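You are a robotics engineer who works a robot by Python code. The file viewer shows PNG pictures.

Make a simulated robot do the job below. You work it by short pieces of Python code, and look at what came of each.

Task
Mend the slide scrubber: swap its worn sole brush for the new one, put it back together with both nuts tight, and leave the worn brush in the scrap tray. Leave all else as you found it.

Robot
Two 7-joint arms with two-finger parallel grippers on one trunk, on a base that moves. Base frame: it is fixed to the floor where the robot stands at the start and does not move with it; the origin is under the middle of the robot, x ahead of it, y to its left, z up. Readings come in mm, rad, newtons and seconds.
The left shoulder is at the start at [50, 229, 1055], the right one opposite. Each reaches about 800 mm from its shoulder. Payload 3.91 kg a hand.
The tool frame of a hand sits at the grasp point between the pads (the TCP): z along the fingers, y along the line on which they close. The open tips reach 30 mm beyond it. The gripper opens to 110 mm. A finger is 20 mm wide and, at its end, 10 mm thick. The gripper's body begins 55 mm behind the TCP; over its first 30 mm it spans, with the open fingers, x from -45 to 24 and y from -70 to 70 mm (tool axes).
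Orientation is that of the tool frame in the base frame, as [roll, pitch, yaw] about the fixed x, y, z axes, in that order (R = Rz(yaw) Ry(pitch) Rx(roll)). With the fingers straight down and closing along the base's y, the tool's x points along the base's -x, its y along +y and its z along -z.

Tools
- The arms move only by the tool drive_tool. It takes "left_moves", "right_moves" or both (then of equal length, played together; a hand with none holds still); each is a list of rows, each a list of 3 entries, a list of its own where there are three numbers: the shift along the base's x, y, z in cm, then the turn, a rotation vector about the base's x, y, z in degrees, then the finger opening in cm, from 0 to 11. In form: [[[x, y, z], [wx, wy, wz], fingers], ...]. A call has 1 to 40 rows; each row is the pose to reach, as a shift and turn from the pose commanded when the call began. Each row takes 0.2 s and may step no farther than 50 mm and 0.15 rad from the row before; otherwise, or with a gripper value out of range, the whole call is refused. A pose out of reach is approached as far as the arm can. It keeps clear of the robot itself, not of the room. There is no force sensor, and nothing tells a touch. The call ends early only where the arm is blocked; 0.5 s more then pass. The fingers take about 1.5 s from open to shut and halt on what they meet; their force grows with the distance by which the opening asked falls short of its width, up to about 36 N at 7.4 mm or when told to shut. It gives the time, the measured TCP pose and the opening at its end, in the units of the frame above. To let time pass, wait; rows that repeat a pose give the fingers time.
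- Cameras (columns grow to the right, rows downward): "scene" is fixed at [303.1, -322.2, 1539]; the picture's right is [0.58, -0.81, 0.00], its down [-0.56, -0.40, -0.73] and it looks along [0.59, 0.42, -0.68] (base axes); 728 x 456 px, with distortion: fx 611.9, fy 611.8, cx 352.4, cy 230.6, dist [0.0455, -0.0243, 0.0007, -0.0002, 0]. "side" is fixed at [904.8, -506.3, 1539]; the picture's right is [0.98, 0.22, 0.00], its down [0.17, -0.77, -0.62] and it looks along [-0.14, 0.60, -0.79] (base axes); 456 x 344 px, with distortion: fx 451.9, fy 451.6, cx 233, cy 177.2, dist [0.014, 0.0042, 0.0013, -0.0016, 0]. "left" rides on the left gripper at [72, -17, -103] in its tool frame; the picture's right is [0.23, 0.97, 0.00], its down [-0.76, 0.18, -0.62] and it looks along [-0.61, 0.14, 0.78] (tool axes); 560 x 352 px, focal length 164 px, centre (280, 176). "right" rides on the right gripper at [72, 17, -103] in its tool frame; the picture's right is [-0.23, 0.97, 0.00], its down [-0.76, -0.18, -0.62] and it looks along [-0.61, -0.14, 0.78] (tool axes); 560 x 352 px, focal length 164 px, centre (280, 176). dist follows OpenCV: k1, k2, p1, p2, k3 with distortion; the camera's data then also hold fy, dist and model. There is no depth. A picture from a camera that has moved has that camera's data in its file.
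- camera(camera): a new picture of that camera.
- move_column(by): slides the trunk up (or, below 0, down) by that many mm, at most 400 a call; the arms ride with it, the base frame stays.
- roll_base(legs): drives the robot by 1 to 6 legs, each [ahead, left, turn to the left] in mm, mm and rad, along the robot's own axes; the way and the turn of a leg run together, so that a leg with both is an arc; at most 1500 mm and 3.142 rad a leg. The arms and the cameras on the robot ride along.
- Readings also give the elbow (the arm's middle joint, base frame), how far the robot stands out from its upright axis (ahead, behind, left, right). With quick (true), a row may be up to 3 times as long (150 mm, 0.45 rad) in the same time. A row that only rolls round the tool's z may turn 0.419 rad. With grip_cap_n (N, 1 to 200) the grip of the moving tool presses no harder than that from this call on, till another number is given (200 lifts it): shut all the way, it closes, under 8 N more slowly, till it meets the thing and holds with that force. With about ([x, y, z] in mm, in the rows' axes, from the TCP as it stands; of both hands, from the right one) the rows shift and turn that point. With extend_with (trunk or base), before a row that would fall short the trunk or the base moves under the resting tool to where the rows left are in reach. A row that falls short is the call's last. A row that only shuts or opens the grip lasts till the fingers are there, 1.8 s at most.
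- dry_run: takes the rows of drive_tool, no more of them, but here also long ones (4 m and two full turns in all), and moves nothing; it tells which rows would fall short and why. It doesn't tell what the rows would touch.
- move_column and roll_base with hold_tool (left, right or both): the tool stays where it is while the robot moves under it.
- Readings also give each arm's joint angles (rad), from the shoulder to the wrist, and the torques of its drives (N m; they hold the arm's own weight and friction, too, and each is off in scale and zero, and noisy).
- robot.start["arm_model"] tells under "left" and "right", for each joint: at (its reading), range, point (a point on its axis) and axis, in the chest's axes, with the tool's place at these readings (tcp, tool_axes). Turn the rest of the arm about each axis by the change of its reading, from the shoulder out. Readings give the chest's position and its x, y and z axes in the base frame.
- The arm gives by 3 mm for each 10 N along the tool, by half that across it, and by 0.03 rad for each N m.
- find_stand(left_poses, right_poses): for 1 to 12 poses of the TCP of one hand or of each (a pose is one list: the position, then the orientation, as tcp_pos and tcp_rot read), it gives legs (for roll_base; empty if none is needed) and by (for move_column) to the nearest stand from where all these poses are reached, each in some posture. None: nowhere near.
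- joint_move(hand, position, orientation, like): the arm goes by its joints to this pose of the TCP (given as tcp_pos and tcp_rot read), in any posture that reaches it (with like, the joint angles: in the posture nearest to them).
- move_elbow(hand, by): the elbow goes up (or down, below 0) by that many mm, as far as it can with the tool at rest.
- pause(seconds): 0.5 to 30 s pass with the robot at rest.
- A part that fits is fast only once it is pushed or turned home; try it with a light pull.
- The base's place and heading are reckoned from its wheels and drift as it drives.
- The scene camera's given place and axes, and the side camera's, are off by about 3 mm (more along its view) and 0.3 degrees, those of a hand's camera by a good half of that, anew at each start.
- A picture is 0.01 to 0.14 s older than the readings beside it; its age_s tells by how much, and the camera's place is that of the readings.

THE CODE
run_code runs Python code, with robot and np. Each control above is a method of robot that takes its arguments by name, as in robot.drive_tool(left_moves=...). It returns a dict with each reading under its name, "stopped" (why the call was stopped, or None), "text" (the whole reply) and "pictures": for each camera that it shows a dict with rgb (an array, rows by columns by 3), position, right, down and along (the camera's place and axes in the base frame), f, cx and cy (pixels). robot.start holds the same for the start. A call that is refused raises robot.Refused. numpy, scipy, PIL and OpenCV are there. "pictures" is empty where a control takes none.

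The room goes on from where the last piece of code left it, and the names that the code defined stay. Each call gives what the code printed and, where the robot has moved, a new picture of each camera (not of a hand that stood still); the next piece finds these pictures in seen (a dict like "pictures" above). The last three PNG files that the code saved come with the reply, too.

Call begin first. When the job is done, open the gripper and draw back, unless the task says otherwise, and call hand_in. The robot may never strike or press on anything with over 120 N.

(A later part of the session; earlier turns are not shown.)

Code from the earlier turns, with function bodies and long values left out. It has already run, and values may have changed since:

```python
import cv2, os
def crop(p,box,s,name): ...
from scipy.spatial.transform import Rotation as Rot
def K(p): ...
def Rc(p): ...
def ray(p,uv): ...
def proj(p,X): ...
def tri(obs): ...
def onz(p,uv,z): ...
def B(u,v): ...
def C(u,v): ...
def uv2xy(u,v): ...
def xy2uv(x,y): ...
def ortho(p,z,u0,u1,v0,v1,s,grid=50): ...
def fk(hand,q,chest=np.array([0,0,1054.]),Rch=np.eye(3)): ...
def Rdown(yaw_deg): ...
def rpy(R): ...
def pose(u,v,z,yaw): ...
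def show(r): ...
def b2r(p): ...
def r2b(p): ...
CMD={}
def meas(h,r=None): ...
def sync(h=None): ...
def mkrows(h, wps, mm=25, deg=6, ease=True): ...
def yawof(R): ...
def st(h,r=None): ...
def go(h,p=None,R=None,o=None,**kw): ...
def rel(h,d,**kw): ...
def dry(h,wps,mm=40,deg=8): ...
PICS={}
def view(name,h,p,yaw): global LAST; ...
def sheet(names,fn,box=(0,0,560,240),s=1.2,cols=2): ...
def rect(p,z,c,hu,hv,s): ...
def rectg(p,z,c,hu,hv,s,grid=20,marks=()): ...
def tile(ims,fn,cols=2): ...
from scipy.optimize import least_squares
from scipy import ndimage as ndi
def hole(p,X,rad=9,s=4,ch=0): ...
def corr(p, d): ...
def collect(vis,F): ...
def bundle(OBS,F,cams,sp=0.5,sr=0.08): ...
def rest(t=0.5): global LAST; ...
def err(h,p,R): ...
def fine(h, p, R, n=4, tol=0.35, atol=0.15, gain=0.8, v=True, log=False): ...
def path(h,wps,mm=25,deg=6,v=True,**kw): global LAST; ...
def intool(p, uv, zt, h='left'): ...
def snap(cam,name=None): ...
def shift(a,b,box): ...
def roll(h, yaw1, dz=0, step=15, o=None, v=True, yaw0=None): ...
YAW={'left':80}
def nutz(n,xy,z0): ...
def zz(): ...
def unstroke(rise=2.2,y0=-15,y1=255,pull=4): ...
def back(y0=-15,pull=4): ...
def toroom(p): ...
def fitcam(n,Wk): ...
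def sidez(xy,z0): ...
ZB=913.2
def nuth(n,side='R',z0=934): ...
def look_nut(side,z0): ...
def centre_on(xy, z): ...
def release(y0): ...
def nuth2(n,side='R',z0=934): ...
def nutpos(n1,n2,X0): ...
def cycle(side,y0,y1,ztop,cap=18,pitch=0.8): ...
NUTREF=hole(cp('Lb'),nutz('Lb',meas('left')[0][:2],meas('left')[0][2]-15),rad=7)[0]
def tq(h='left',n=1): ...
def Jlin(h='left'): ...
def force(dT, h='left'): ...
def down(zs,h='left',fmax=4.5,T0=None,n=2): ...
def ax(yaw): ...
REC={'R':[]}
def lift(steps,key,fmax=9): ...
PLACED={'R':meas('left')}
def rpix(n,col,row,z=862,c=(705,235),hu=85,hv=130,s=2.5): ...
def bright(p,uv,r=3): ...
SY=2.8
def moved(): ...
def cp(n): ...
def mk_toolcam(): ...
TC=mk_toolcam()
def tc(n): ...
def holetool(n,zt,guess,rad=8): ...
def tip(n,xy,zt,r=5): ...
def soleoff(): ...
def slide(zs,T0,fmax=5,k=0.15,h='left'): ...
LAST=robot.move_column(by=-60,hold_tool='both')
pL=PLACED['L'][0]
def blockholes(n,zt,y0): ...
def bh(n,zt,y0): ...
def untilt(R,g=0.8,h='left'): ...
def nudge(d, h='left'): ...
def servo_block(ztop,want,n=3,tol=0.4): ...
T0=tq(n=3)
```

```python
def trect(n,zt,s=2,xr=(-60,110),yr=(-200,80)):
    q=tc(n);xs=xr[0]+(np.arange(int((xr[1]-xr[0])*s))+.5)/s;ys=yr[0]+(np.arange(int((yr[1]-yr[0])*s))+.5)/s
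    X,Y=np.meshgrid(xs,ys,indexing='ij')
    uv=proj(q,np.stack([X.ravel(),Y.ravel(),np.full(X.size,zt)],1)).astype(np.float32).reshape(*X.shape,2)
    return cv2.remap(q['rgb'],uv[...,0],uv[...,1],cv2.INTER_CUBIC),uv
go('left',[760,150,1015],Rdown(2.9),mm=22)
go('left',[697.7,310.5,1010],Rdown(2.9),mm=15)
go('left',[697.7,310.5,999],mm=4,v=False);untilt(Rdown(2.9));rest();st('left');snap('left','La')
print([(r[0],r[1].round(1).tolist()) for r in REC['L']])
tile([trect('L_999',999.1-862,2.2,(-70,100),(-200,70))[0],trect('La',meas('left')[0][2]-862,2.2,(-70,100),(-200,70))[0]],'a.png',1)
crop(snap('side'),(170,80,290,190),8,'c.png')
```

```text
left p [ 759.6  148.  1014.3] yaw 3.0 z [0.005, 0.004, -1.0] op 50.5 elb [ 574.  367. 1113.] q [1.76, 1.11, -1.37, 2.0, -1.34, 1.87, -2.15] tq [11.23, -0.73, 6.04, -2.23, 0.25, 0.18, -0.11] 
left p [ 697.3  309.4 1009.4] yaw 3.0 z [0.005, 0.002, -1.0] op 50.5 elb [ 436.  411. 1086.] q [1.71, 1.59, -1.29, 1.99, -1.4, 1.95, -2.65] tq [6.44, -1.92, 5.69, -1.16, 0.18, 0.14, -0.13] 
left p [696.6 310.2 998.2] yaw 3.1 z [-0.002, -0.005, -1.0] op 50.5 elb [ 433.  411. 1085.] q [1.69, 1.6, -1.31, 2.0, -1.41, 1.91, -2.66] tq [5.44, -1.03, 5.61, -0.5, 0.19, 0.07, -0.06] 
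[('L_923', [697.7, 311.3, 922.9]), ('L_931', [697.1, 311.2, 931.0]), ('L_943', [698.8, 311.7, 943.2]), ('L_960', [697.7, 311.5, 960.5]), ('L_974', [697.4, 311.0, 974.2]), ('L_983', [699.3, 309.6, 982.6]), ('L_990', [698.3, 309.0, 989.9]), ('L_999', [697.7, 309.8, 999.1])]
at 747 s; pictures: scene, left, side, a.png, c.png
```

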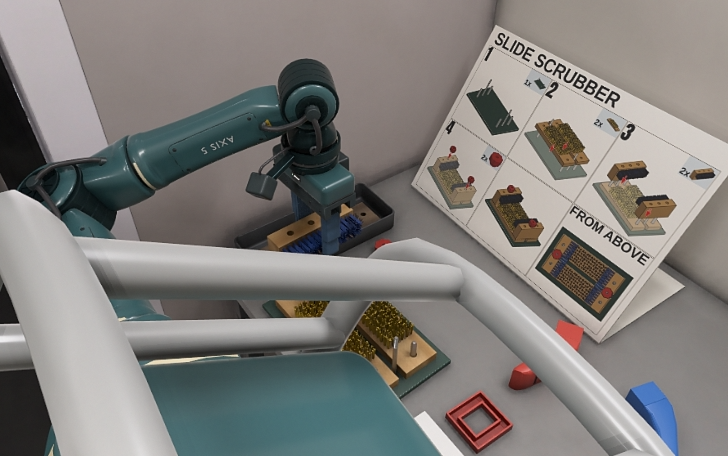

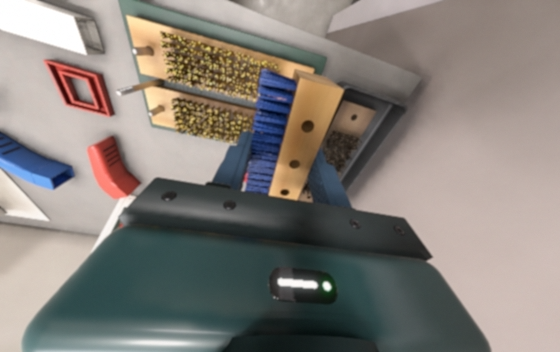

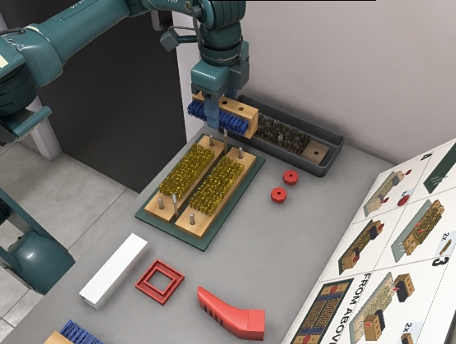

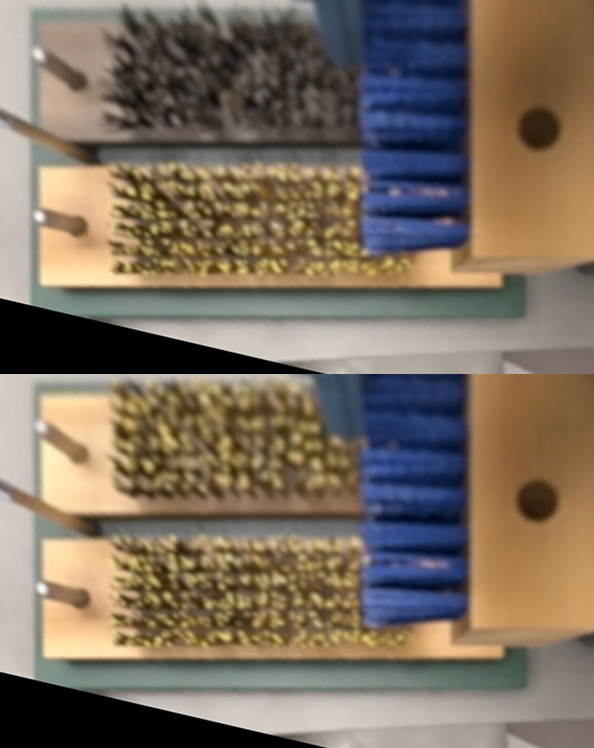

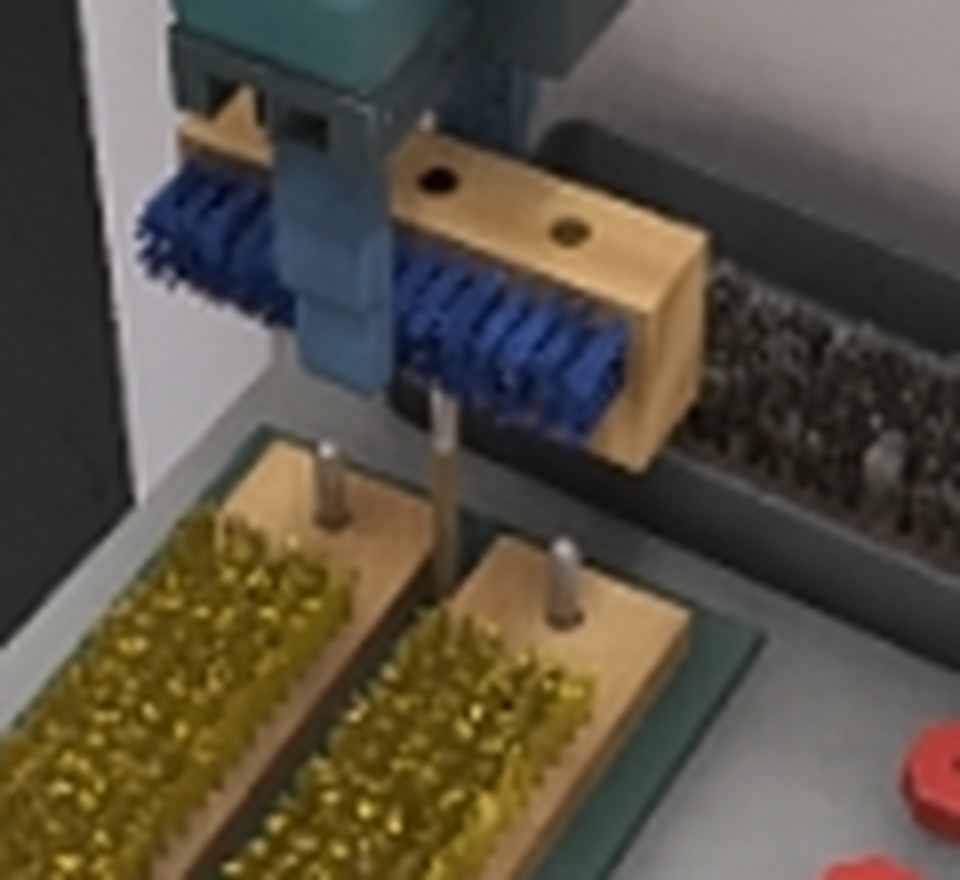

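```python
def reg(nref,zref,n,z,side):
    s=2
    if side=='L': xr,yr=(0,85),(-190,55)
    else: xr,yr=(0,85),(-55,190)
    outs=[]
    for nn,zz_ in ((nref,zref),(n,z)):
        im,uv=trect(nn,zz_-858,s,xr,yr)
        # the held brush and fingers, as a polygon in the picture
        poly=np.array([(252,66),(296,62),(349,80),(345,210),(208,210),(208,150),(245,125)] if side=='L' else [(257,52),(312,60),(346,84),(350,210),(208,210),(208,150),(242,125)],np.int32)
        M=np.full((352,560),255,np.uint8);cv2.fillPoly(M,[poly],0);M[:3]=0
        m=cv2.remap(M,uv[...,0],uv[...,1],cv2.INTER_NEAREST)
        g=cv2.GaussianBlur(cv2.cvtColor(im,cv2.COLOR_RGB2GRAY).astype(np.float32),(0,0),1.5)
        outs.append((g,m))
    m=cv2.erode(outs[0][1]&outs[1][1],np.ones((7,7),np.uint8))
    A=outs[0][0];Bq=outs[1][0];ii,jj=np.nonzero(m[::2,::2]);ii=ii*2;jj=jj*2
    X=xr[0]+(ii+.5)/s;Y=yr[0]+(jj+.5)/s;a=A[ii,jj];a=(a-a.mean())/a.std()
    y0=11 if side=='L' else -11
    def warp(q,X,Y):
        dx,dy=X,Y-y0
        return X+q[0]+q[3]*(X-71)-q[2]*dy,Y+q[1]+q[3]*(Y+17)+q[2]*dx
    def res(q):
        X2,Y2=warp(q*[1,1,.01,.01],X,Y)
        b=ndi.map_coordinates(Bq,[(X2-xr[0])*s-.5,(Y2-yr[0])*s-.5],order=1,mode='nearest')
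        return (b-b.mean())/b.std()-a
    r=least_squares(res,np.zeros(4),diff_step=None,x_scale=1,loss='soft_l1',f_scale=0.3,jac=lambda q:np.stack([(res(q+e*0.05)-res(q-e*0.05))/0.1 for e in np.eye(4)],1))
    q=r.x;return np.round([q[0],q[1],np.degrees(q[2]*.01),q[3]],2),round(float(np.sqrt(np.mean(r.fun**2))),2)
np.set_printoptions(precision=2)
for nm,pm,Rm in REC['L']: print(nm,reg('L_974',974.2,nm,pm[2],'L'))
print('now',reg('L_974',974.2,'La',998.5,'L'),reg('L_999',999.1,'La',998.5,'L'))
```

```text
L_923 (array([-0.71, -0.07,  0.04,  2.59]), 0.42)
L_931 (array([-0.94,  0.09, -0.04,  2.09]), 0.42)
L_943 (array([ 0.63, -0.9 ,  0.04,  0.76]), 0.34)
L_960 (array([-0.96, -1.13, -0.02,  0.72]), 0.32)
L_974 (array([0., 0., 0., 0.]), 0.0)
L_983 (array([ 0.47,  0.39, -0.  , -0.7 ]), 0.3)
L_990 (array([-0.24,  1.26, -0.02, -0.79]), 0.32)
L_999 (array([-0.16,  0.86, -0.02, -0.82]), 0.34)
now (array([-1.48,  1.45,  0.1 , -0.86]), 0.35) (array([-1.33,  0.45,  0.11, -0.34]), 0.34)
at 747 s; pictures: none, as the robot has not moved
```

```python
def blockoff(ref,zref,side,tgt,tiltref):
    rest();snap('left','La');pm,Rm=meas('left')
    q,e=reg(ref,zref,'La',pm[2],side)
    d=CMD['left'][1]@np.array([q[0]-tgt[0],q[1]-tgt[1],0])
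    d=d[:2]+(Rm[:2,2]-np.array(tiltref))*(925-865)
    print('  reg',q,e,'tilt',Rm[:2,2].round(3).tolist(),'pm',pm,'off',d)
    return d
nudge([0.8,1.5,0]);go('left',[697.7,310.5,990],mm=3,v=False)
for i in range(4):
    d=blockoff('L_974',974.2,'L',(-0.5,-0.9),(-0.001,0.002))
    if np.abs(d).max()<0.5: break
    nudge([d[0]*0.75,d[1]*0.75,0])
T0=tq(n=3)
ok=slide([986,984,982,980,978,975,970],T0,fmax=4.5)
d=blockoff('L_974',974.2,'L',(-0.5,-0.9),(-0.001,0.002));print(bh('La',7,11),moved())
crop(snap('side'),(170,80,290,190),8,'c.png')
```

```text
reg [-1.29 -0.78  0.13 -0.47] 0.33 tilt [-0.002, -0.005] pm [697.16 311.1  990.5 ] off [ 0.74 -0.24]
  reg [-0.49 -0.42  0.15 -1.39] 0.31 tilt [-0.002, -0.005] pm [698.55 311.06 988.2 ] off [-0.08  0.08]
cmd [697.7 310.5 986. ] [697.41 310.98 984.9 ] yaw 3.05 F [-0.1 -0.3 -0. ]
cmd [697.7 310.5 984. ] [697.58 312.   984.1 ] yaw 3.05 F [-0.  -0.2 -0.5]
cmd [697.7 310.5 982. ] [698.09 311.75 982.3 ] yaw 3.05 F [-0.1 -0.3 -0.3]
cmd [697.7 310.5 980. ] [698.51 311.16 979.5 ] yaw 2.99 F [-1.6 -0.9  0. ]
cmd [697.46 310.5  978.  ] [699.1  312.21 979.7 ] yaw 2.99 F [ 0.7 -2.3  0.5]
cmd [697.46 310.16 975.  ] [697.64 312.44 973.1 ] yaw 2.99 F [-0.1 -0.1 -0.2]
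cmd [697.46 310.16 970.  ] [698.7  311.22 969.  ] yaw 2.99 F [-0.1 -0.4  0.3]
  reg [ 0.57 -0.58  0.15 -0.72] 0.31 tilt [0.0, -0.004] pm [698.7  311.22 969.  ] off [-1.01 -0.07]
(array([ 0.23, 11.15]), 0.27, 64.58) (([0.03, 0.39], 0.818), ([0.54, 0.01], 0.995), ([0.27, 0.37], 0.862))
at 764 s; pictures: scene, left, side, c.png
```

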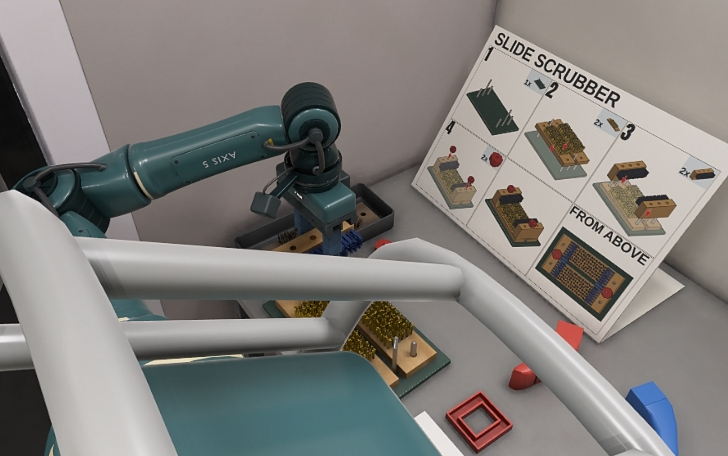

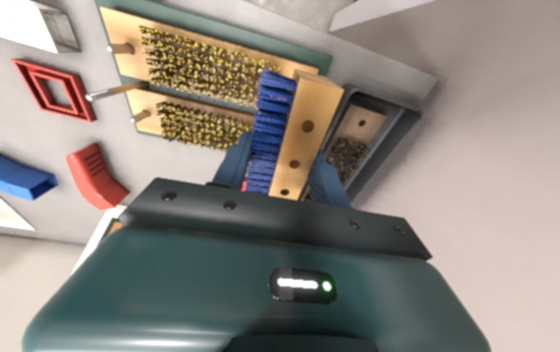

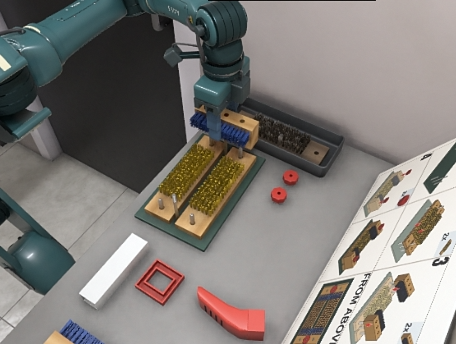

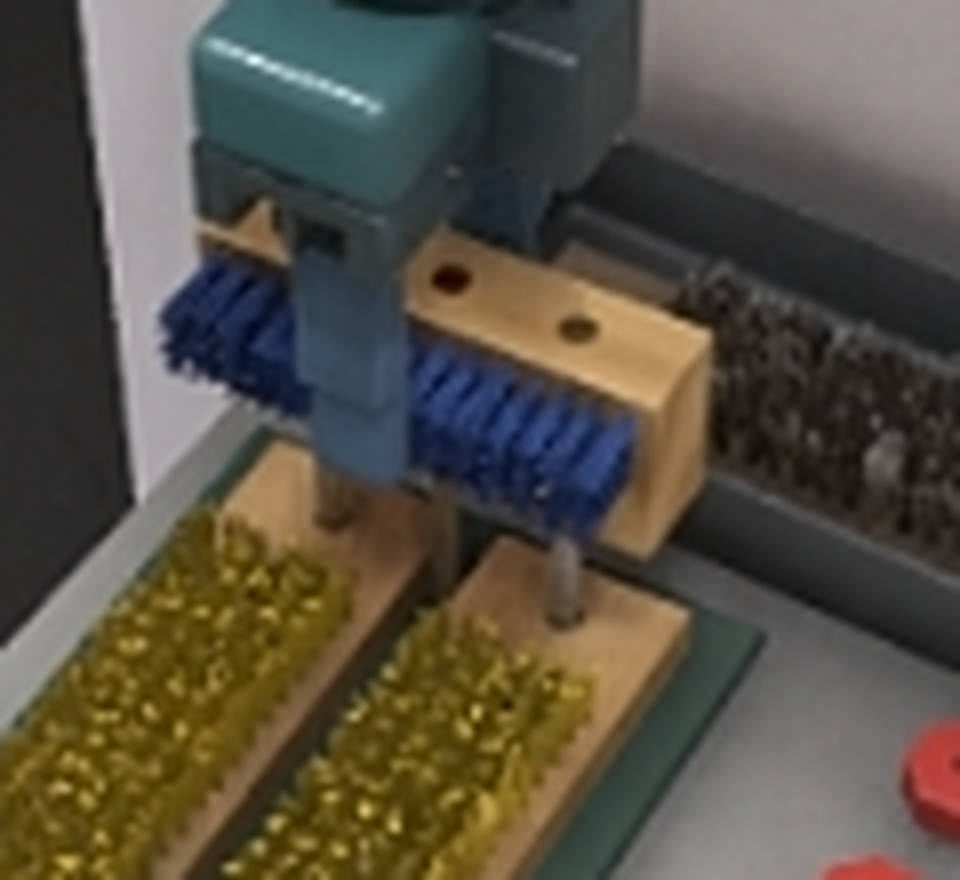

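```python
nudge([-0.4,0,0])
ok=slide([962,954,948,945,943,941,938,933,928,924,922,920.5,919,917.5,916],T0,fmax=5.5)
snap('left','La');sheet(['BL0','La'],'a.png',box=(200,40,400,220),s=3,cols=2);print(moved())
crop(snap('side'),(170,80,290,190),8,'c.png')
```

```text
cmd [697.46 310.16 962.  ] [698.64 311.41 961.9 ] yaw 2.99 F [-0.1 -0.4  0.9]
cmd [697.46 310.16 954.  ] [697.84 311.87 953.9 ] yaw 2.99 F [-0.  -0.4 -0.2]
cmd [697.46 310.16 948.  ] [696.88 310.37 947.2 ] yaw 2.99 F [ 0.  -0.2  0.4]
cmd [697.46 310.16 945.  ] [698.25 311.59 944.6 ] yaw 2.99 F [ 0.1 -0.3 -0.5]
cmd [697.46 310.16 943.  ] [698.4  310.58 943.4 ] yaw 2.99 F [-0.1 -0.2  0.7]
cmd [697.46 310.16 941.  ] [697.9  309.88 941.7 ] yaw 2.88 F [ 0.7 -2.2 -0. ]
cmd [697.46 309.83 938.  ] [697.51 310.38 939.2 ] yaw 2.94 F [-0.2 -0.6  0. ]
cmd [697.46 309.83 933.  ] [696.92 309.65 931.7 ] yaw 2.94 F [-0.1 -0.4 -0.4]
cmd [697.46 309.83 928.  ] [698.45 311.03 927.  ] yaw 2.94 F [ 0.2 -0.7 -0.8]
cmd [697.46 309.83 924.  ] [697.46 309.62 922.5 ] yaw 2.94 F [-0.  -0.5 -0.5]
cmd [697.46 309.83 922.  ] [697.71 310.13 921.4 ] yaw 2.94 F [-0.1 -0.3 -0.6]
cmd [697.46 309.83 920.5 ] [697.65 310.   921.3 ] yaw 2.99 F [ 0.4 -0.1  4.1]
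cmd [697.46 309.83 919.  ] [697.65 310.   921.2 ] yaw 2.99 F [-0.1  0.2  6. ]
(([-0.01, 0.4], 0.811), ([0.55, 0.04], 0.995), ([0.41, 0.31], 0.832))
at 787 s; pictures: scene, left, side, a.png, c.png
```

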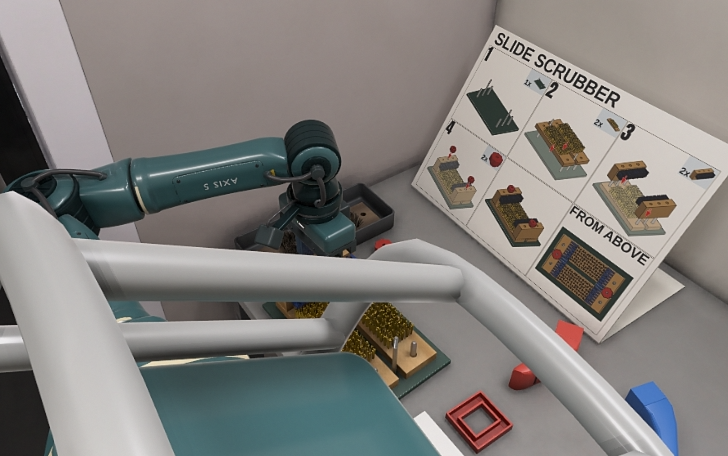

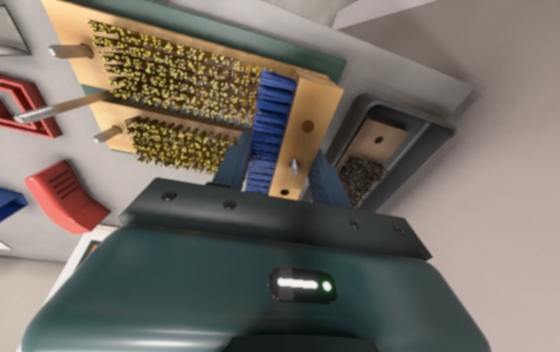

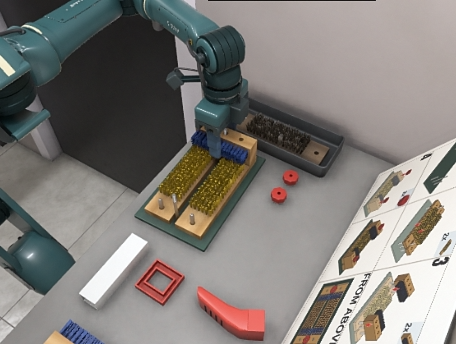

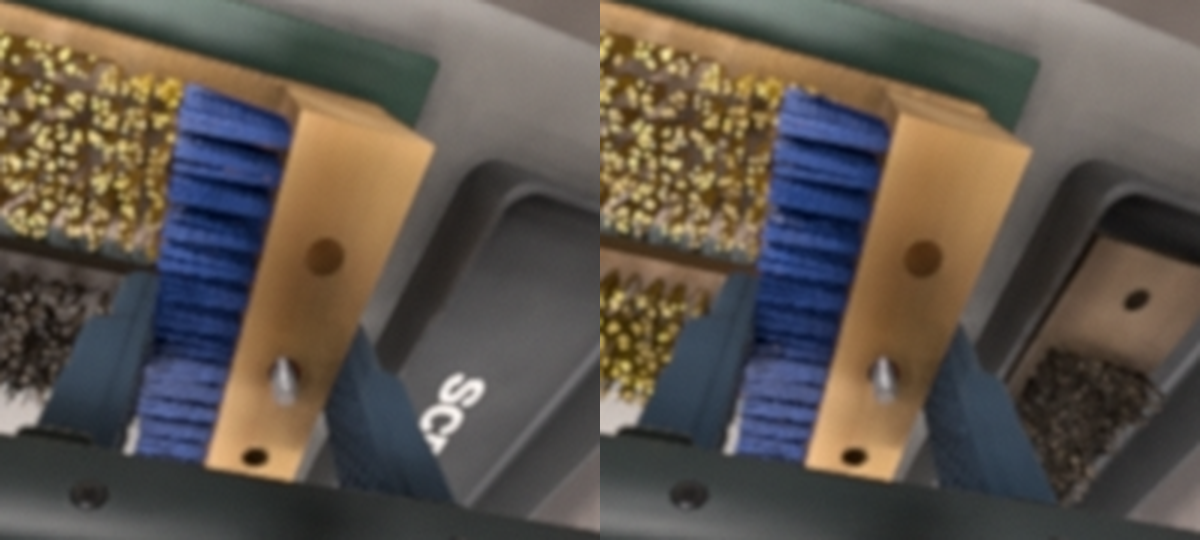

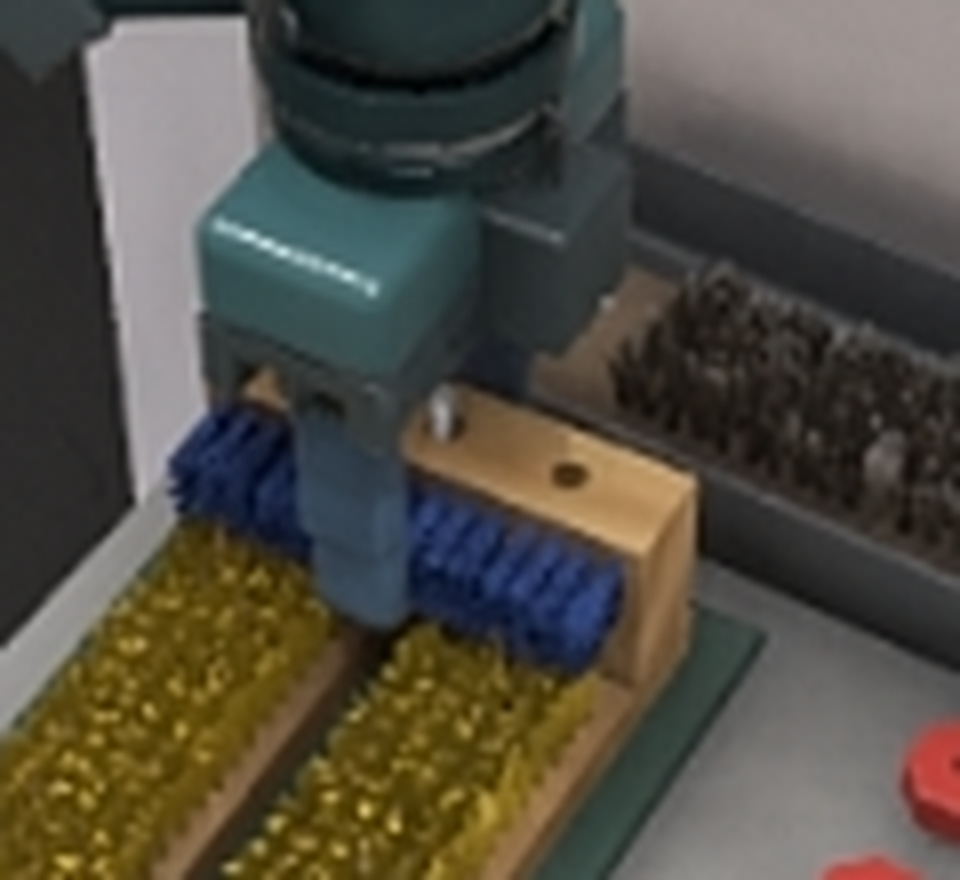

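```python
rel('left',[0,0,1.8],v=False);go('left',o=6.2,v=False);rest()
rel('left',[0,0,30],mm=6,v=False);go('left',[700,300,1005],mm=15,v=False)
go('left',[750,100,1010],Rdown(0),mm=22)
go('left',[750.5,-121.5,1001],mm=22);untilt(Rdown(0))
servo_block(888.5,(1.2,-11.5),n=2,tol=0.8)
go('left',[750.5,-121.5,930],mm=12,v=False);servo_block(888.5,(1.2,-11.5),tol=0.6)
ok=down([920,912,904,897])
servo_block(888.5,(1.2,-11.5),n=2,tol=0.8);st('left')
T0=tq(n=3)
go('left',o=5.6,v=False);go('left',o=0,v=False,grip_cap_n=6);rest();print(force(tq(n=2)-T0))
go('left',o=0,v=False,grip_cap_n=200);rest(1);st('left');print(force(tq(n=2)-T0));ZG=meas('left')[0][2]
rel('left',[0,0,10],mm=3,v=False);rel('left',[0,0,105],mm=15);rest();snap('left','La');print(bh('La',8,-11),bh('R_999',8,-11))
print([(r[0],r[1].round(1).tolist()) for r in REC['R']])
```

```text
left p [ 749.5  100.  1009.7] yaw -0.1 z [0.0, 0.002, -1.0] op 62.0 elb [ 608.  346. 1111.] q [1.72, 1.0, -1.33, 2.05, -1.32, 1.85, -2.03] tq [10.44, -0.35, 5.96, -1.19, 0.08, -0.02, -0.08] 
left p [ 753.6 -121.7 1000.3] yaw -0.1 z [0.0, 0.002, -1.0] op 62.0 elb [ 720.  171. 1137.] q [1.75, 0.31, -1.42, 1.78, -1.36, 1.74, -1.63] tq [13.15, 0.32, 5.91, -1.09, 0.17, -0.07, -0.06] 
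block [  3.64 -13.37] 0.08 66.12 [ 753.53 -121.58 1000.2 ]
block [  0.91 -12.64] 0.06 66.51 [ 749.92 -120.94 1002.9 ]
block [  1.06 -10.78] 0.02 65.95 [ 750.08 -123.53  929.8 ]
block [  1.92 -11.6 ] 0.07 65.76 [ 751.52 -122.18  929.2 ]
block [  2.04 -11.29] 0.07 65.26 [ 749.2  -121.93  928.5 ]
cmd 920.0 [ 749.3  -122.21  919.8 ] F [ 0.2  0.3 -0.2]
cmd 912.0 [ 748.59 -122.89  912.2 ] F [-0.1  0.3  0.2]
cmd 904.0 [ 748.68 -122.54  904.5 ] F [ 0.2  0.4 -0.4]
cmd 897.0 [ 748.95 -123.93  896.9 ] F [ 0.2  0.3 -0.3]
block [ -0.39 -10.4 ] -0.29 65.08 [ 748.95 -123.93  896.9 ]
block [ -0.08 -11.58] -0.28 65.54 [ 748.92 -122.03  897.8 ]
left p [ 751.1 -123.   896.2] yaw -0.2 z [0.002, -0.001, -1.0] op 62.0 elb [ 721.  177. 1080.] q [1.58, 0.33, -1.55, 1.85, -1.56, 1.59, -1.6] tq [12.92, 0.14, 5.8, -0.79, 0.25, 0.1, -0.11] 
[ 0.21  0.01 -0.34]
left p [ 751.1 -122.9  896.3] yaw -0.2 z [0.002, -0.001, -1.0] op 50.4 elb [ 720.  178. 1084.] q [1.58, 0.33, -1.55, 1.85, -1.56, 1.59, -1.6] tq [12.54, 0.19, 5.97, 0.16, 0.17, 0.01, -0.05] 
[ 0.44 -0.03  0.01]
left p [ 752.  -123.8 1009.3] yaw -0.1 z [-0.0, -0.001, -1.0] op 50.4 elb [ 716.  167. 1144.] q [1.77, 0.3, -1.41, 1.77, -1.33, 1.75, -1.62] tq [13.14, 0.29, 6.43, -1.51, 0.09, 0.09, -0.08] 
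(array([  2.32, -11.84]), 0.04, 65.07) (array([  1.57, -11.35]), 0.42, 65.88)
[('R_924', [708.3, 155.9, 924.3]), ('R_933', [707.1, 156.5, 933.3]), ('R_946', [707.7, 156.4, 946.3]), ('R_960', [708.3, 156.5, 960.4]), ('R_974', [707.0, 155.2, 974.2]), ('R_985', [707.6, 155.0, 984.6]), ('R_993', [707.9, 155.6, 993.4]), ('R_999', [708.0, 156.5, 999.2])]
at 824 s; pictures: scene, left, side
```

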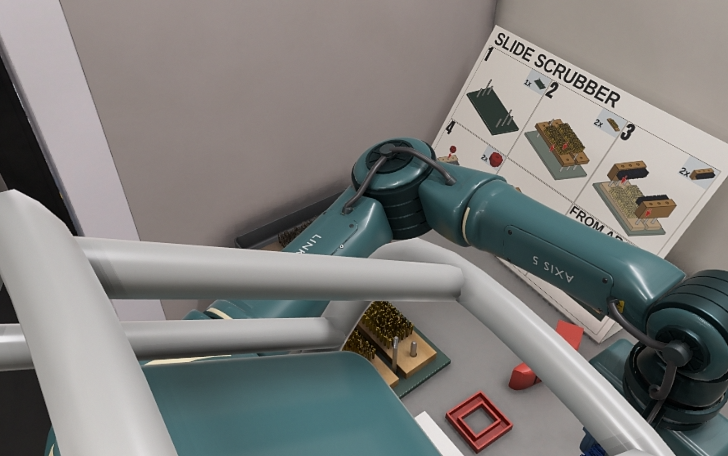

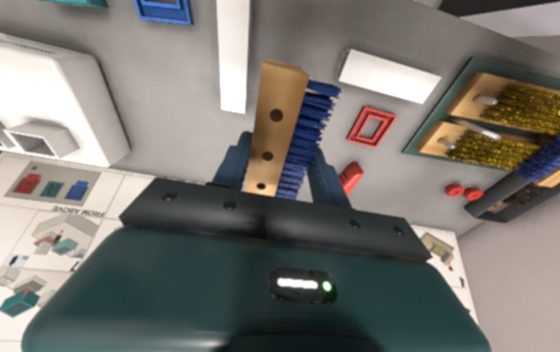

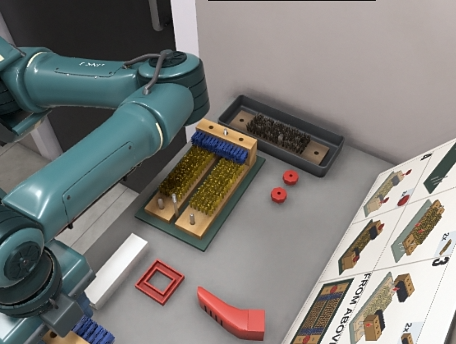

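```python
for nm,pm,Rm in REC['R']: print(nm,reg('R_974',974.2,nm,pm[2],'R'),Rm[:2,2].round(3).tolist())
go('left',[707.7,156.2,1010],Rdown(2.9),mm=20)
go('left',[707.7,156.2,997],mm=4,v=False);untilt(Rdown(2.9));st('left')
d=blockoff('R_974',974.2,'R',(0,0),(0.003,0.007))
tile([trect('R_999',999.2-862,2.2,(-70,100),(-70,200))[0],trect('La',meas('left')[0][2]-862,2.2,(-70,100),(-70,200))[0]],'a.png',1)
```

```text
R_924 (array([ 1.11,  0.  , -0.08,  4.45]), 0.35) [0.003, 0.01]
R_933 (array([ 0.91, -0.07,  0.05,  3.38]), 0.31) [0.003, 0.007]
R_946 (array([ 0.3 , -0.15,  0.09,  2.38]), 0.26) [0.003, 0.007]
R_960 (array([0.46, 0.03, 0.05, 1.19]), 0.19) [0.003, 0.007]
R_974 (array([0., 0., 0., 0.]), 0.0) [0.003, 0.007]
R_985 (array([ 0.42,  0.71, -0.23, -0.3 ]), 0.18) [0.003, 0.007]
R_993 (array([ 0.05,  0.34, -0.32, -0.38]), 0.2) [0.003, 0.007]
R_999 (array([-0.01, -0.12, -0.38, -1.54]), 0.23) [0.003, 0.007]
left p [ 707.6  156.4 1009.6] yaw 2.9 z [0.002, -0.0, -1.0] op 50.4 elb [ 539.  385. 1108.] q [1.77, 1.24, -1.34, 2.18, -1.27, 1.87, -2.09] tq [8.02, -1.49, 5.51, -2.38, 0.1, 0.23, -0.05] 
left p [708.9 156.4 997.4] yaw 2.9 z [0.002, -0.0, -1.0] op 50.4 elb [ 536.  388. 1102.] q [1.74, 1.25, -1.35, 2.2, -1.3, 1.84, -2.1] tq [7.58, -0.97, 5.3, -1.23, 0.1, -0.05, -0.09] 
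  reg [ 0.84  0.15 -0.22  0.15] 0.23 tilt [0.002, -0.0] pm [709.31 155.69 998.  ] off [-0.9  -0.34]
at 830 s; pictures: scene, left, side, a.png
```

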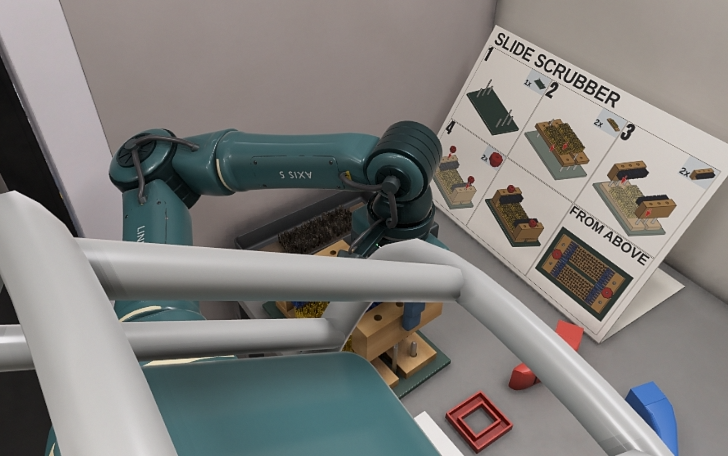

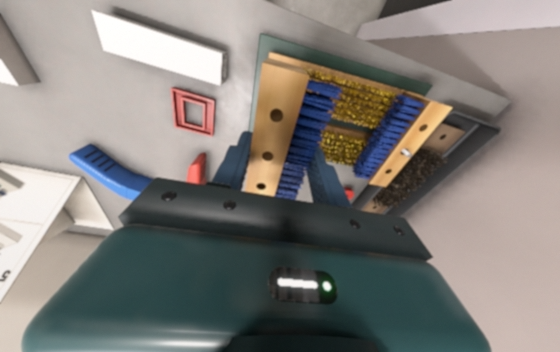

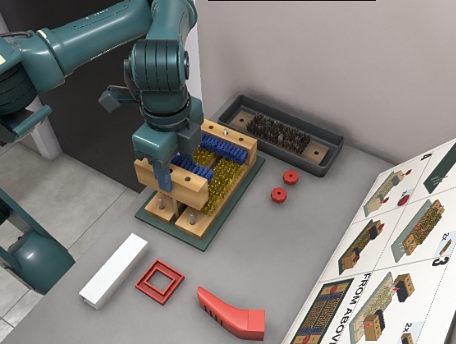

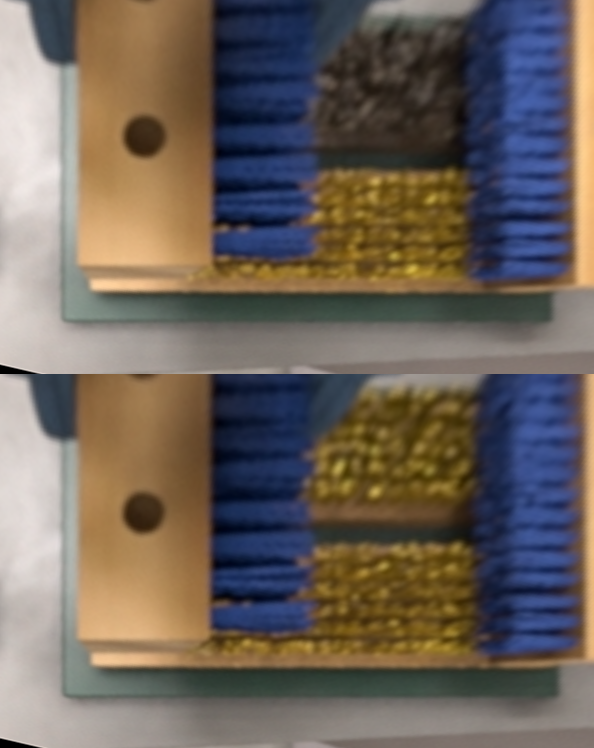

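```python
nudge([-0.7,0.3,0]);go('left',[707.7,156.2,990],mm=3,v=False)
for i in range(3):
    d=blockoff('R_985',984.6,'R',(-0.1,-0.9),(0.003,0.007))
    if np.abs(d).max()<0.6: break
    nudge([d[0]*0.7,d[1]*0.7,0])
T0=tq(n=3)
ok=slide([987,985,983,981,979,976,970],T0,fmax=4.5)
snap('left','La');print(bh('La',8,-11),moved())
if ok: ok=slide([962,954,949,946,944,942,939,934,929,925,923,921.5,920,918.5,917],T0,fmax=5.5)
snap('left','La');sheet(['BR0','La'],'a.png',box=(200,40,400,220),s=3,cols=2);print(moved())
crop(snap('side'),(120,140,240,260),8,'c.png')
```

```text
reg [-0.72 -0.24  0.24  0.64] 0.18 tilt [0.002, -0.0] pm [707.75 155.88 989.1 ] off [0.53 0.24]
cmd [707.7 156.2 987. ] [707.7  155.12 986.7 ] yaw 2.94 F [-0.3  0.2 -0.6]
cmd [707.7 156.2 985. ] [707.34 156.16 985.2 ] yaw 2.94 F [-0.2 -0.  -0.9]
cmd [707.7 156.2 983. ] [708.07 155.89 983.6 ] yaw 2.94 F [ 0.   0.3 -1. ]
cmd [707.7 156.2 981. ] [708.82 156.47 980.9 ] yaw 2.94 F [-0.1  0.1 -0.5]
cmd [707.7 156.2 979. ] [708.38 156.21 978.9 ] yaw 2.94 F [ 0.1  0.1 -0.8]
cmd [707.7 156.2 976. ] [706.49 157.67 975.9 ] yaw 2.94 F [-0.2  0.3 -0.1]
cmd [707.7 156.2 970. ] [707.26 156.98 970.3 ] yaw 2.94 F [-0.3 -0.1 -2. ]
(array([  2.07, -11.42]), 0.51, 65.1) (([0.05, 0.24], 0.912), ([0.6, -0.0], 0.996), ([0.45, 0.29], 0.828))
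cmd [707.7 156.2 962. ] [708.24 156.9  962.1 ] yaw 2.94 F [-0.1 -0.  -0.3]
cmd [707.7 156.2 954. ] [709.27 155.78 954.3 ] yaw 2.94 F [ 0.2 -0.2 -0.3]
cmd [707.7 156.2 949. ] [708.42 155.8  949.3 ] yaw 2.94 F [-0.1  0.1 -0.6]
cmd [707.7 156.2 946. ] [708.11 155.48 944.9 ] yaw 2.94 F [-0.1 -0.1  0.1]
cmd [707.7 156.2 944. ] [707.34 156.16 944.1 ] yaw 2.94 F [-0.3  0.1 -0.9]
cmd [707.7 156.2 942. ] [709.39 156.67 941.9 ] yaw 2.94 F [ 0.5  0.5 -1.1]
cmd [707.7 156.2 939. ] [707.91 157.85 939.8 ] yaw 2.94 F [-0.2  0.8 -0.7]
cmd [707.7 156.2 934. ] [706.75 157.54 933.5 ] yaw 2.94 F [ 0.2  0.  -1. ]
cmd [707.7 156.2 929. ] [707.8  157.28 931.1 ] yaw 2.94 F [ 0.3  0.  -0.9]
cmd [707.7 156.2 925. ] [708.65 156.94 926.5 ] yaw 2.94 F [ 0.3  0.5 -2.2]
cmd [707.7 156.2 923. ] [708.27 157.12 923.  ] yaw 2.94 F [-0.5  0.4 -0.4]
cmd [707.7 156.2 921.5] [707.11 156.51 921.3 ] yaw 2.94 F [-0.   0.2 -1. ]
cmd [707.7 156.2 920. ] [706.2  156.08 921.1 ] yaw 2.94 F [-0.5  0.1  3.2]
cmd [707.7 156.2 918.5] [706.2  156.08 921.1 ] yaw 2.94 F [-0.3  0.6  6.2]
(([0.51, -0.05], 0.939), ([0.5, -0.16], 0.993), ([0.42, 0.26], 0.873))
at 868 s; pictures: scene, left, side, a.png, c.png
```

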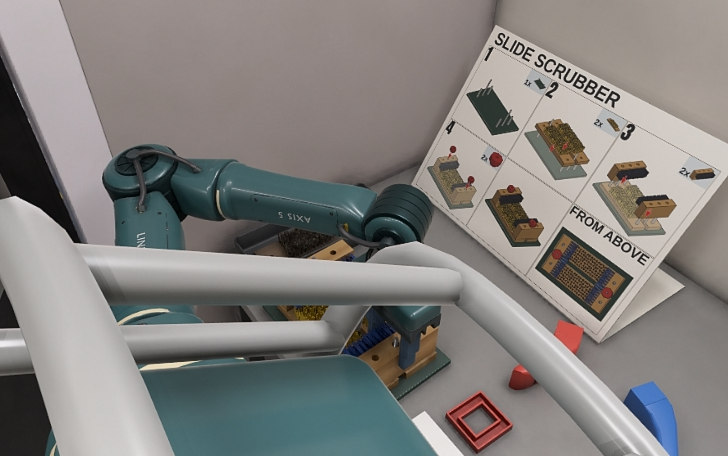

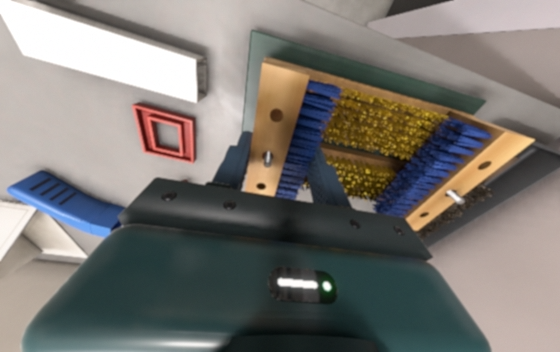

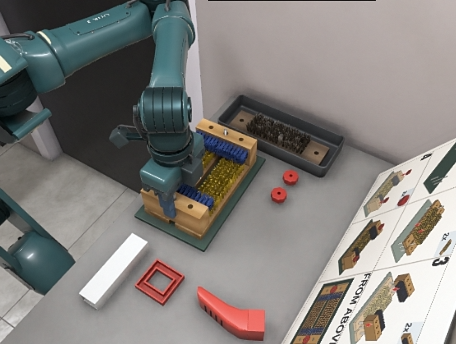

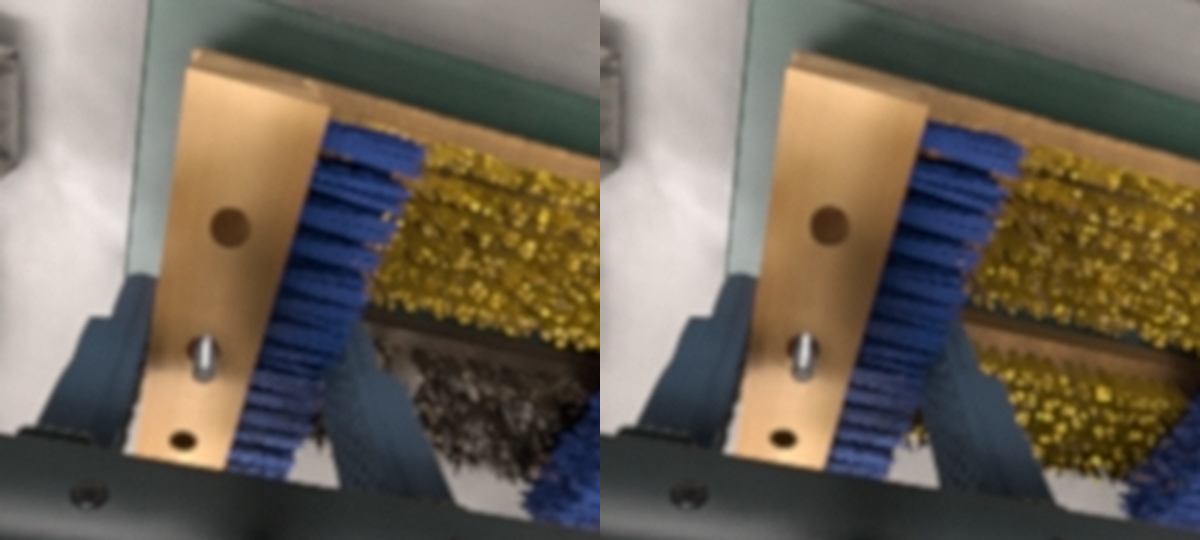

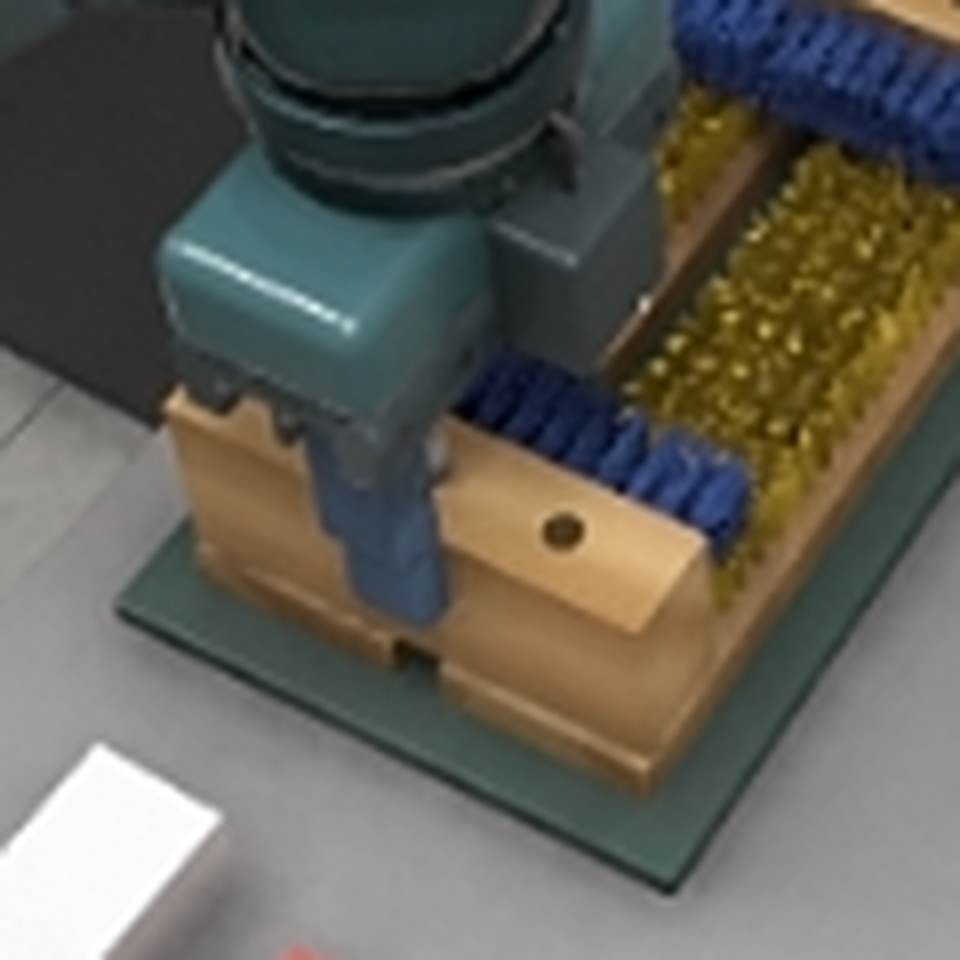

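```python
rel('left',[0,0,2.2],v=False);go('left',o=6.2,v=False);rest()
rel('left',[0,0,30],mm=6,v=False);go('left',[715,165,1000],mm=15,v=False)
go('left',[836.5,289,985],Rdown(90),4.5,mm=20);YAW['left']=90
go('left',[836.5,289,900],mm=14,v=False);untilt(Rdown(90))
NUTW=onz(TC,NUTREF,14.5)[:2];print('want',NUTW)
def nuttool(n,zt,g=(0,0)):
    h=holetool(n,zt,g,rad=7);return h[1]
def servo_nut(ztop,n=3,tol=0.4):
    for i in range(n):
        rest();snap('left','La');z=(meas('left')[0][2]+CMD['left'][0][2])/2
        c=nuttool('La',z-ztop);d=c-NUTW;e=CMD['left'][1]@np.array([d[0],d[1],0])
        print('nut',c,meas('left')[0])
        if np.abs(e[:2]).max()<tol: break
        nudge([e[0]*0.8,e[1]*0.8,0])
servo_nut(858.2,tol=0.6)
ok=down([890,882,876,873]);servo_nut(858.2,tol=0.5)
crop(PICS['La'],(230,100,340,200),8,'a.png')
```

```text
left p [836.3 288.1 985. ] yaw 90.2 z [0.002, -0.008, -1.0] op 44.8 elb [ 558.  377. 1102.] q [1.69, 1.18, -1.44, 1.54, -1.52, 1.81, -1.19] tq [10.75, -0.72, 5.84, -0.09, 0.07, -0.08, -0.14] 
want [0.06 0.04]
nut [-0.32  0.97] [836.29 289.58 901.  ]
nut [-0.39  0.96] [836.32 289.49 901.  ]
nut [ 0.69 -0.41] [835.59 290.07 900.5 ]
cmd 890.0 [836.37 290.24 890.3 ] F [-0.1  0.1 -0.7]
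cmd 882.0 [836.18 290.18 882.1 ] F [ 0.   0.1 -0. ]
cmd 876.0 [834.57 290.57 877.4 ] F [ 0.1 -0.1 -0.5]
cmd 873.0 [836.1  289.51 871.8 ] F [ 0.2  0.2 -0.7]
nut [0.07 0.62] [836.1  289.51 871.8 ]
nut [0.08 0.62] [836.1  289.51 871.8 ]
nut [-0.49 -0.87] [833.5  289.98 873.1 ]
at 893 s; pictures: scene, left, side, a.png
```

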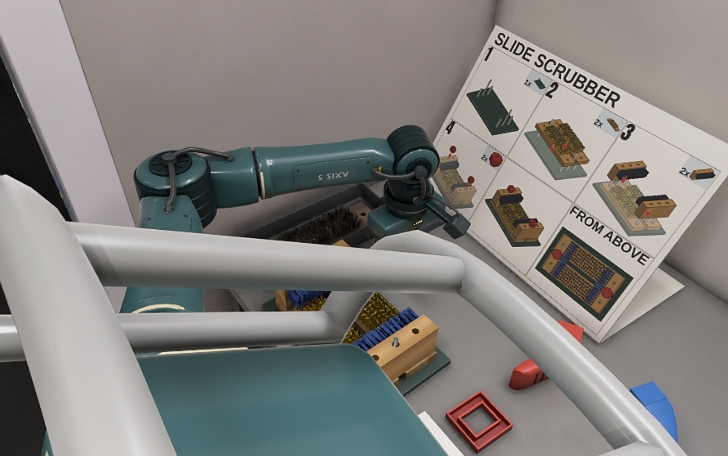

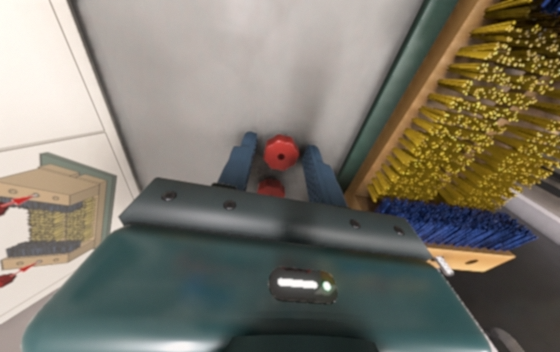

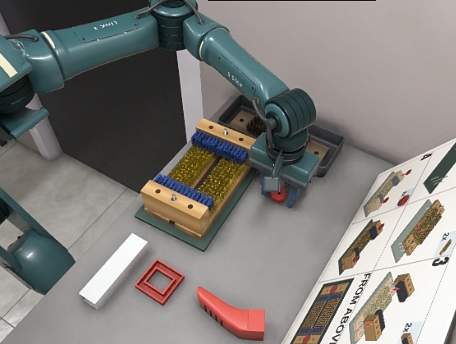

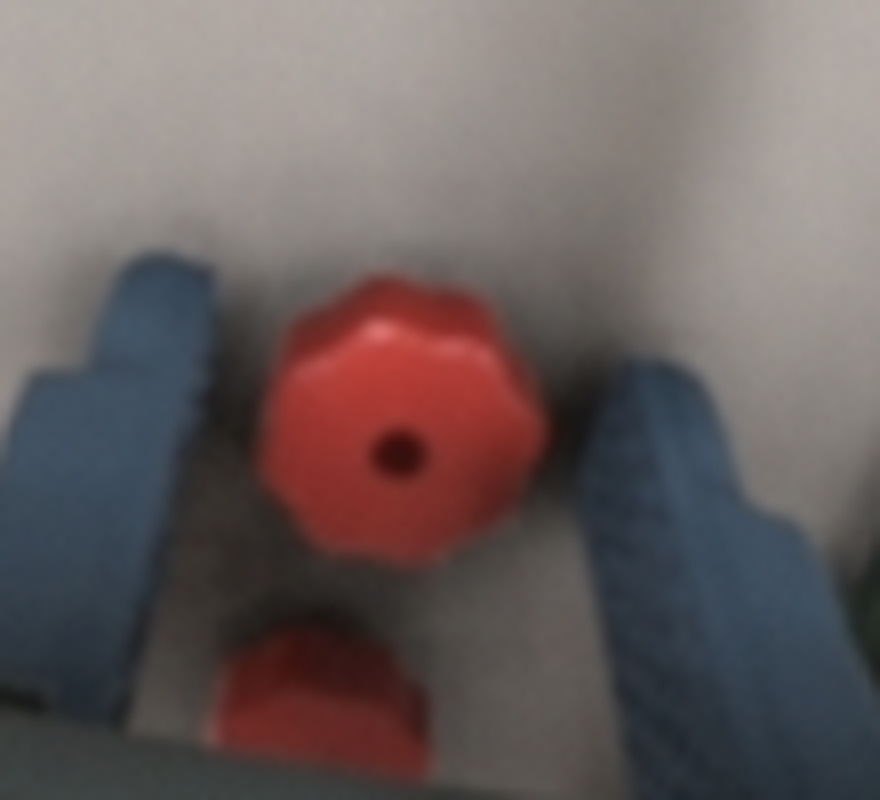

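```python
go('left',o=0,v=False,grip_cap_n=8);go('left',o=0,v=False,grip_cap_n=25);rest();st('left');ZN=meas('left')[0][2]
rel('left',[0,0,10],mm=3,v=False);rel('left',[0,0,110],mm=18,v=False);rest();snap('left','La');print(holetool('La',14.5,(0,0),7))
go('left',[706.5,146,993],Rdown(90),mm=20,v=False)
roll('left',270,step=15);untilt(Rdown(270))
def studtool(n,z,yaw):
    # the stud, in the tool frame, from the block's two outer holes
    a=np.radians(SY-yaw);d=np.array([-np.cos(a),np.sin(a)])*32.8
    hs=[holetool(n,z-ZB,g,rad=7.5) for g in (d,-d)]
    return [None if h is None else (h[1],round(float(h[2]),1)) for h in hs]
rest();snap('left','La');z=meas('left')[0][2];print(z,studtool('La',z,270),'tip',tip('La',(0,0),z-924.6,3))
crop(PICS['La'],(220,80,350,200),8,'a.png')
```

```text
left p [834.6 290.5 872.6] yaw 90.0 z [0.005, -0.001, -1.0] op 27.2 elb [ 550.  386. 1072.] q [1.47, 1.22, -1.5, 1.59, -1.61, 1.54, -1.19] tq [10.32, 1.31, 6.39, 0.25, 0.14, 0.04, -0.09] 
(array([280.89, 156.74]), array([-0.15,  0.22]), np.float64(5.499772817955491))
left p [704.9 145.8 993. ] yaw -90.1 z [0.002, -0.0, -1.0] op 27.2 elb [ 535.  385. 1113.] q [1.83, 1.24, -1.48, 2.23, -1.3, 1.78, 2.6] tq [8.13, -1.47, 4.88, -1.33, 0.08, 0.01, -0.07] 
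993.0 [(array([-0.04, 32.45]), 7.2), (array([ -3.54, -33.12]), 7.6)] tip [-1.51  0.28]
at 907 s; pictures: scene, left, side, a.png
```

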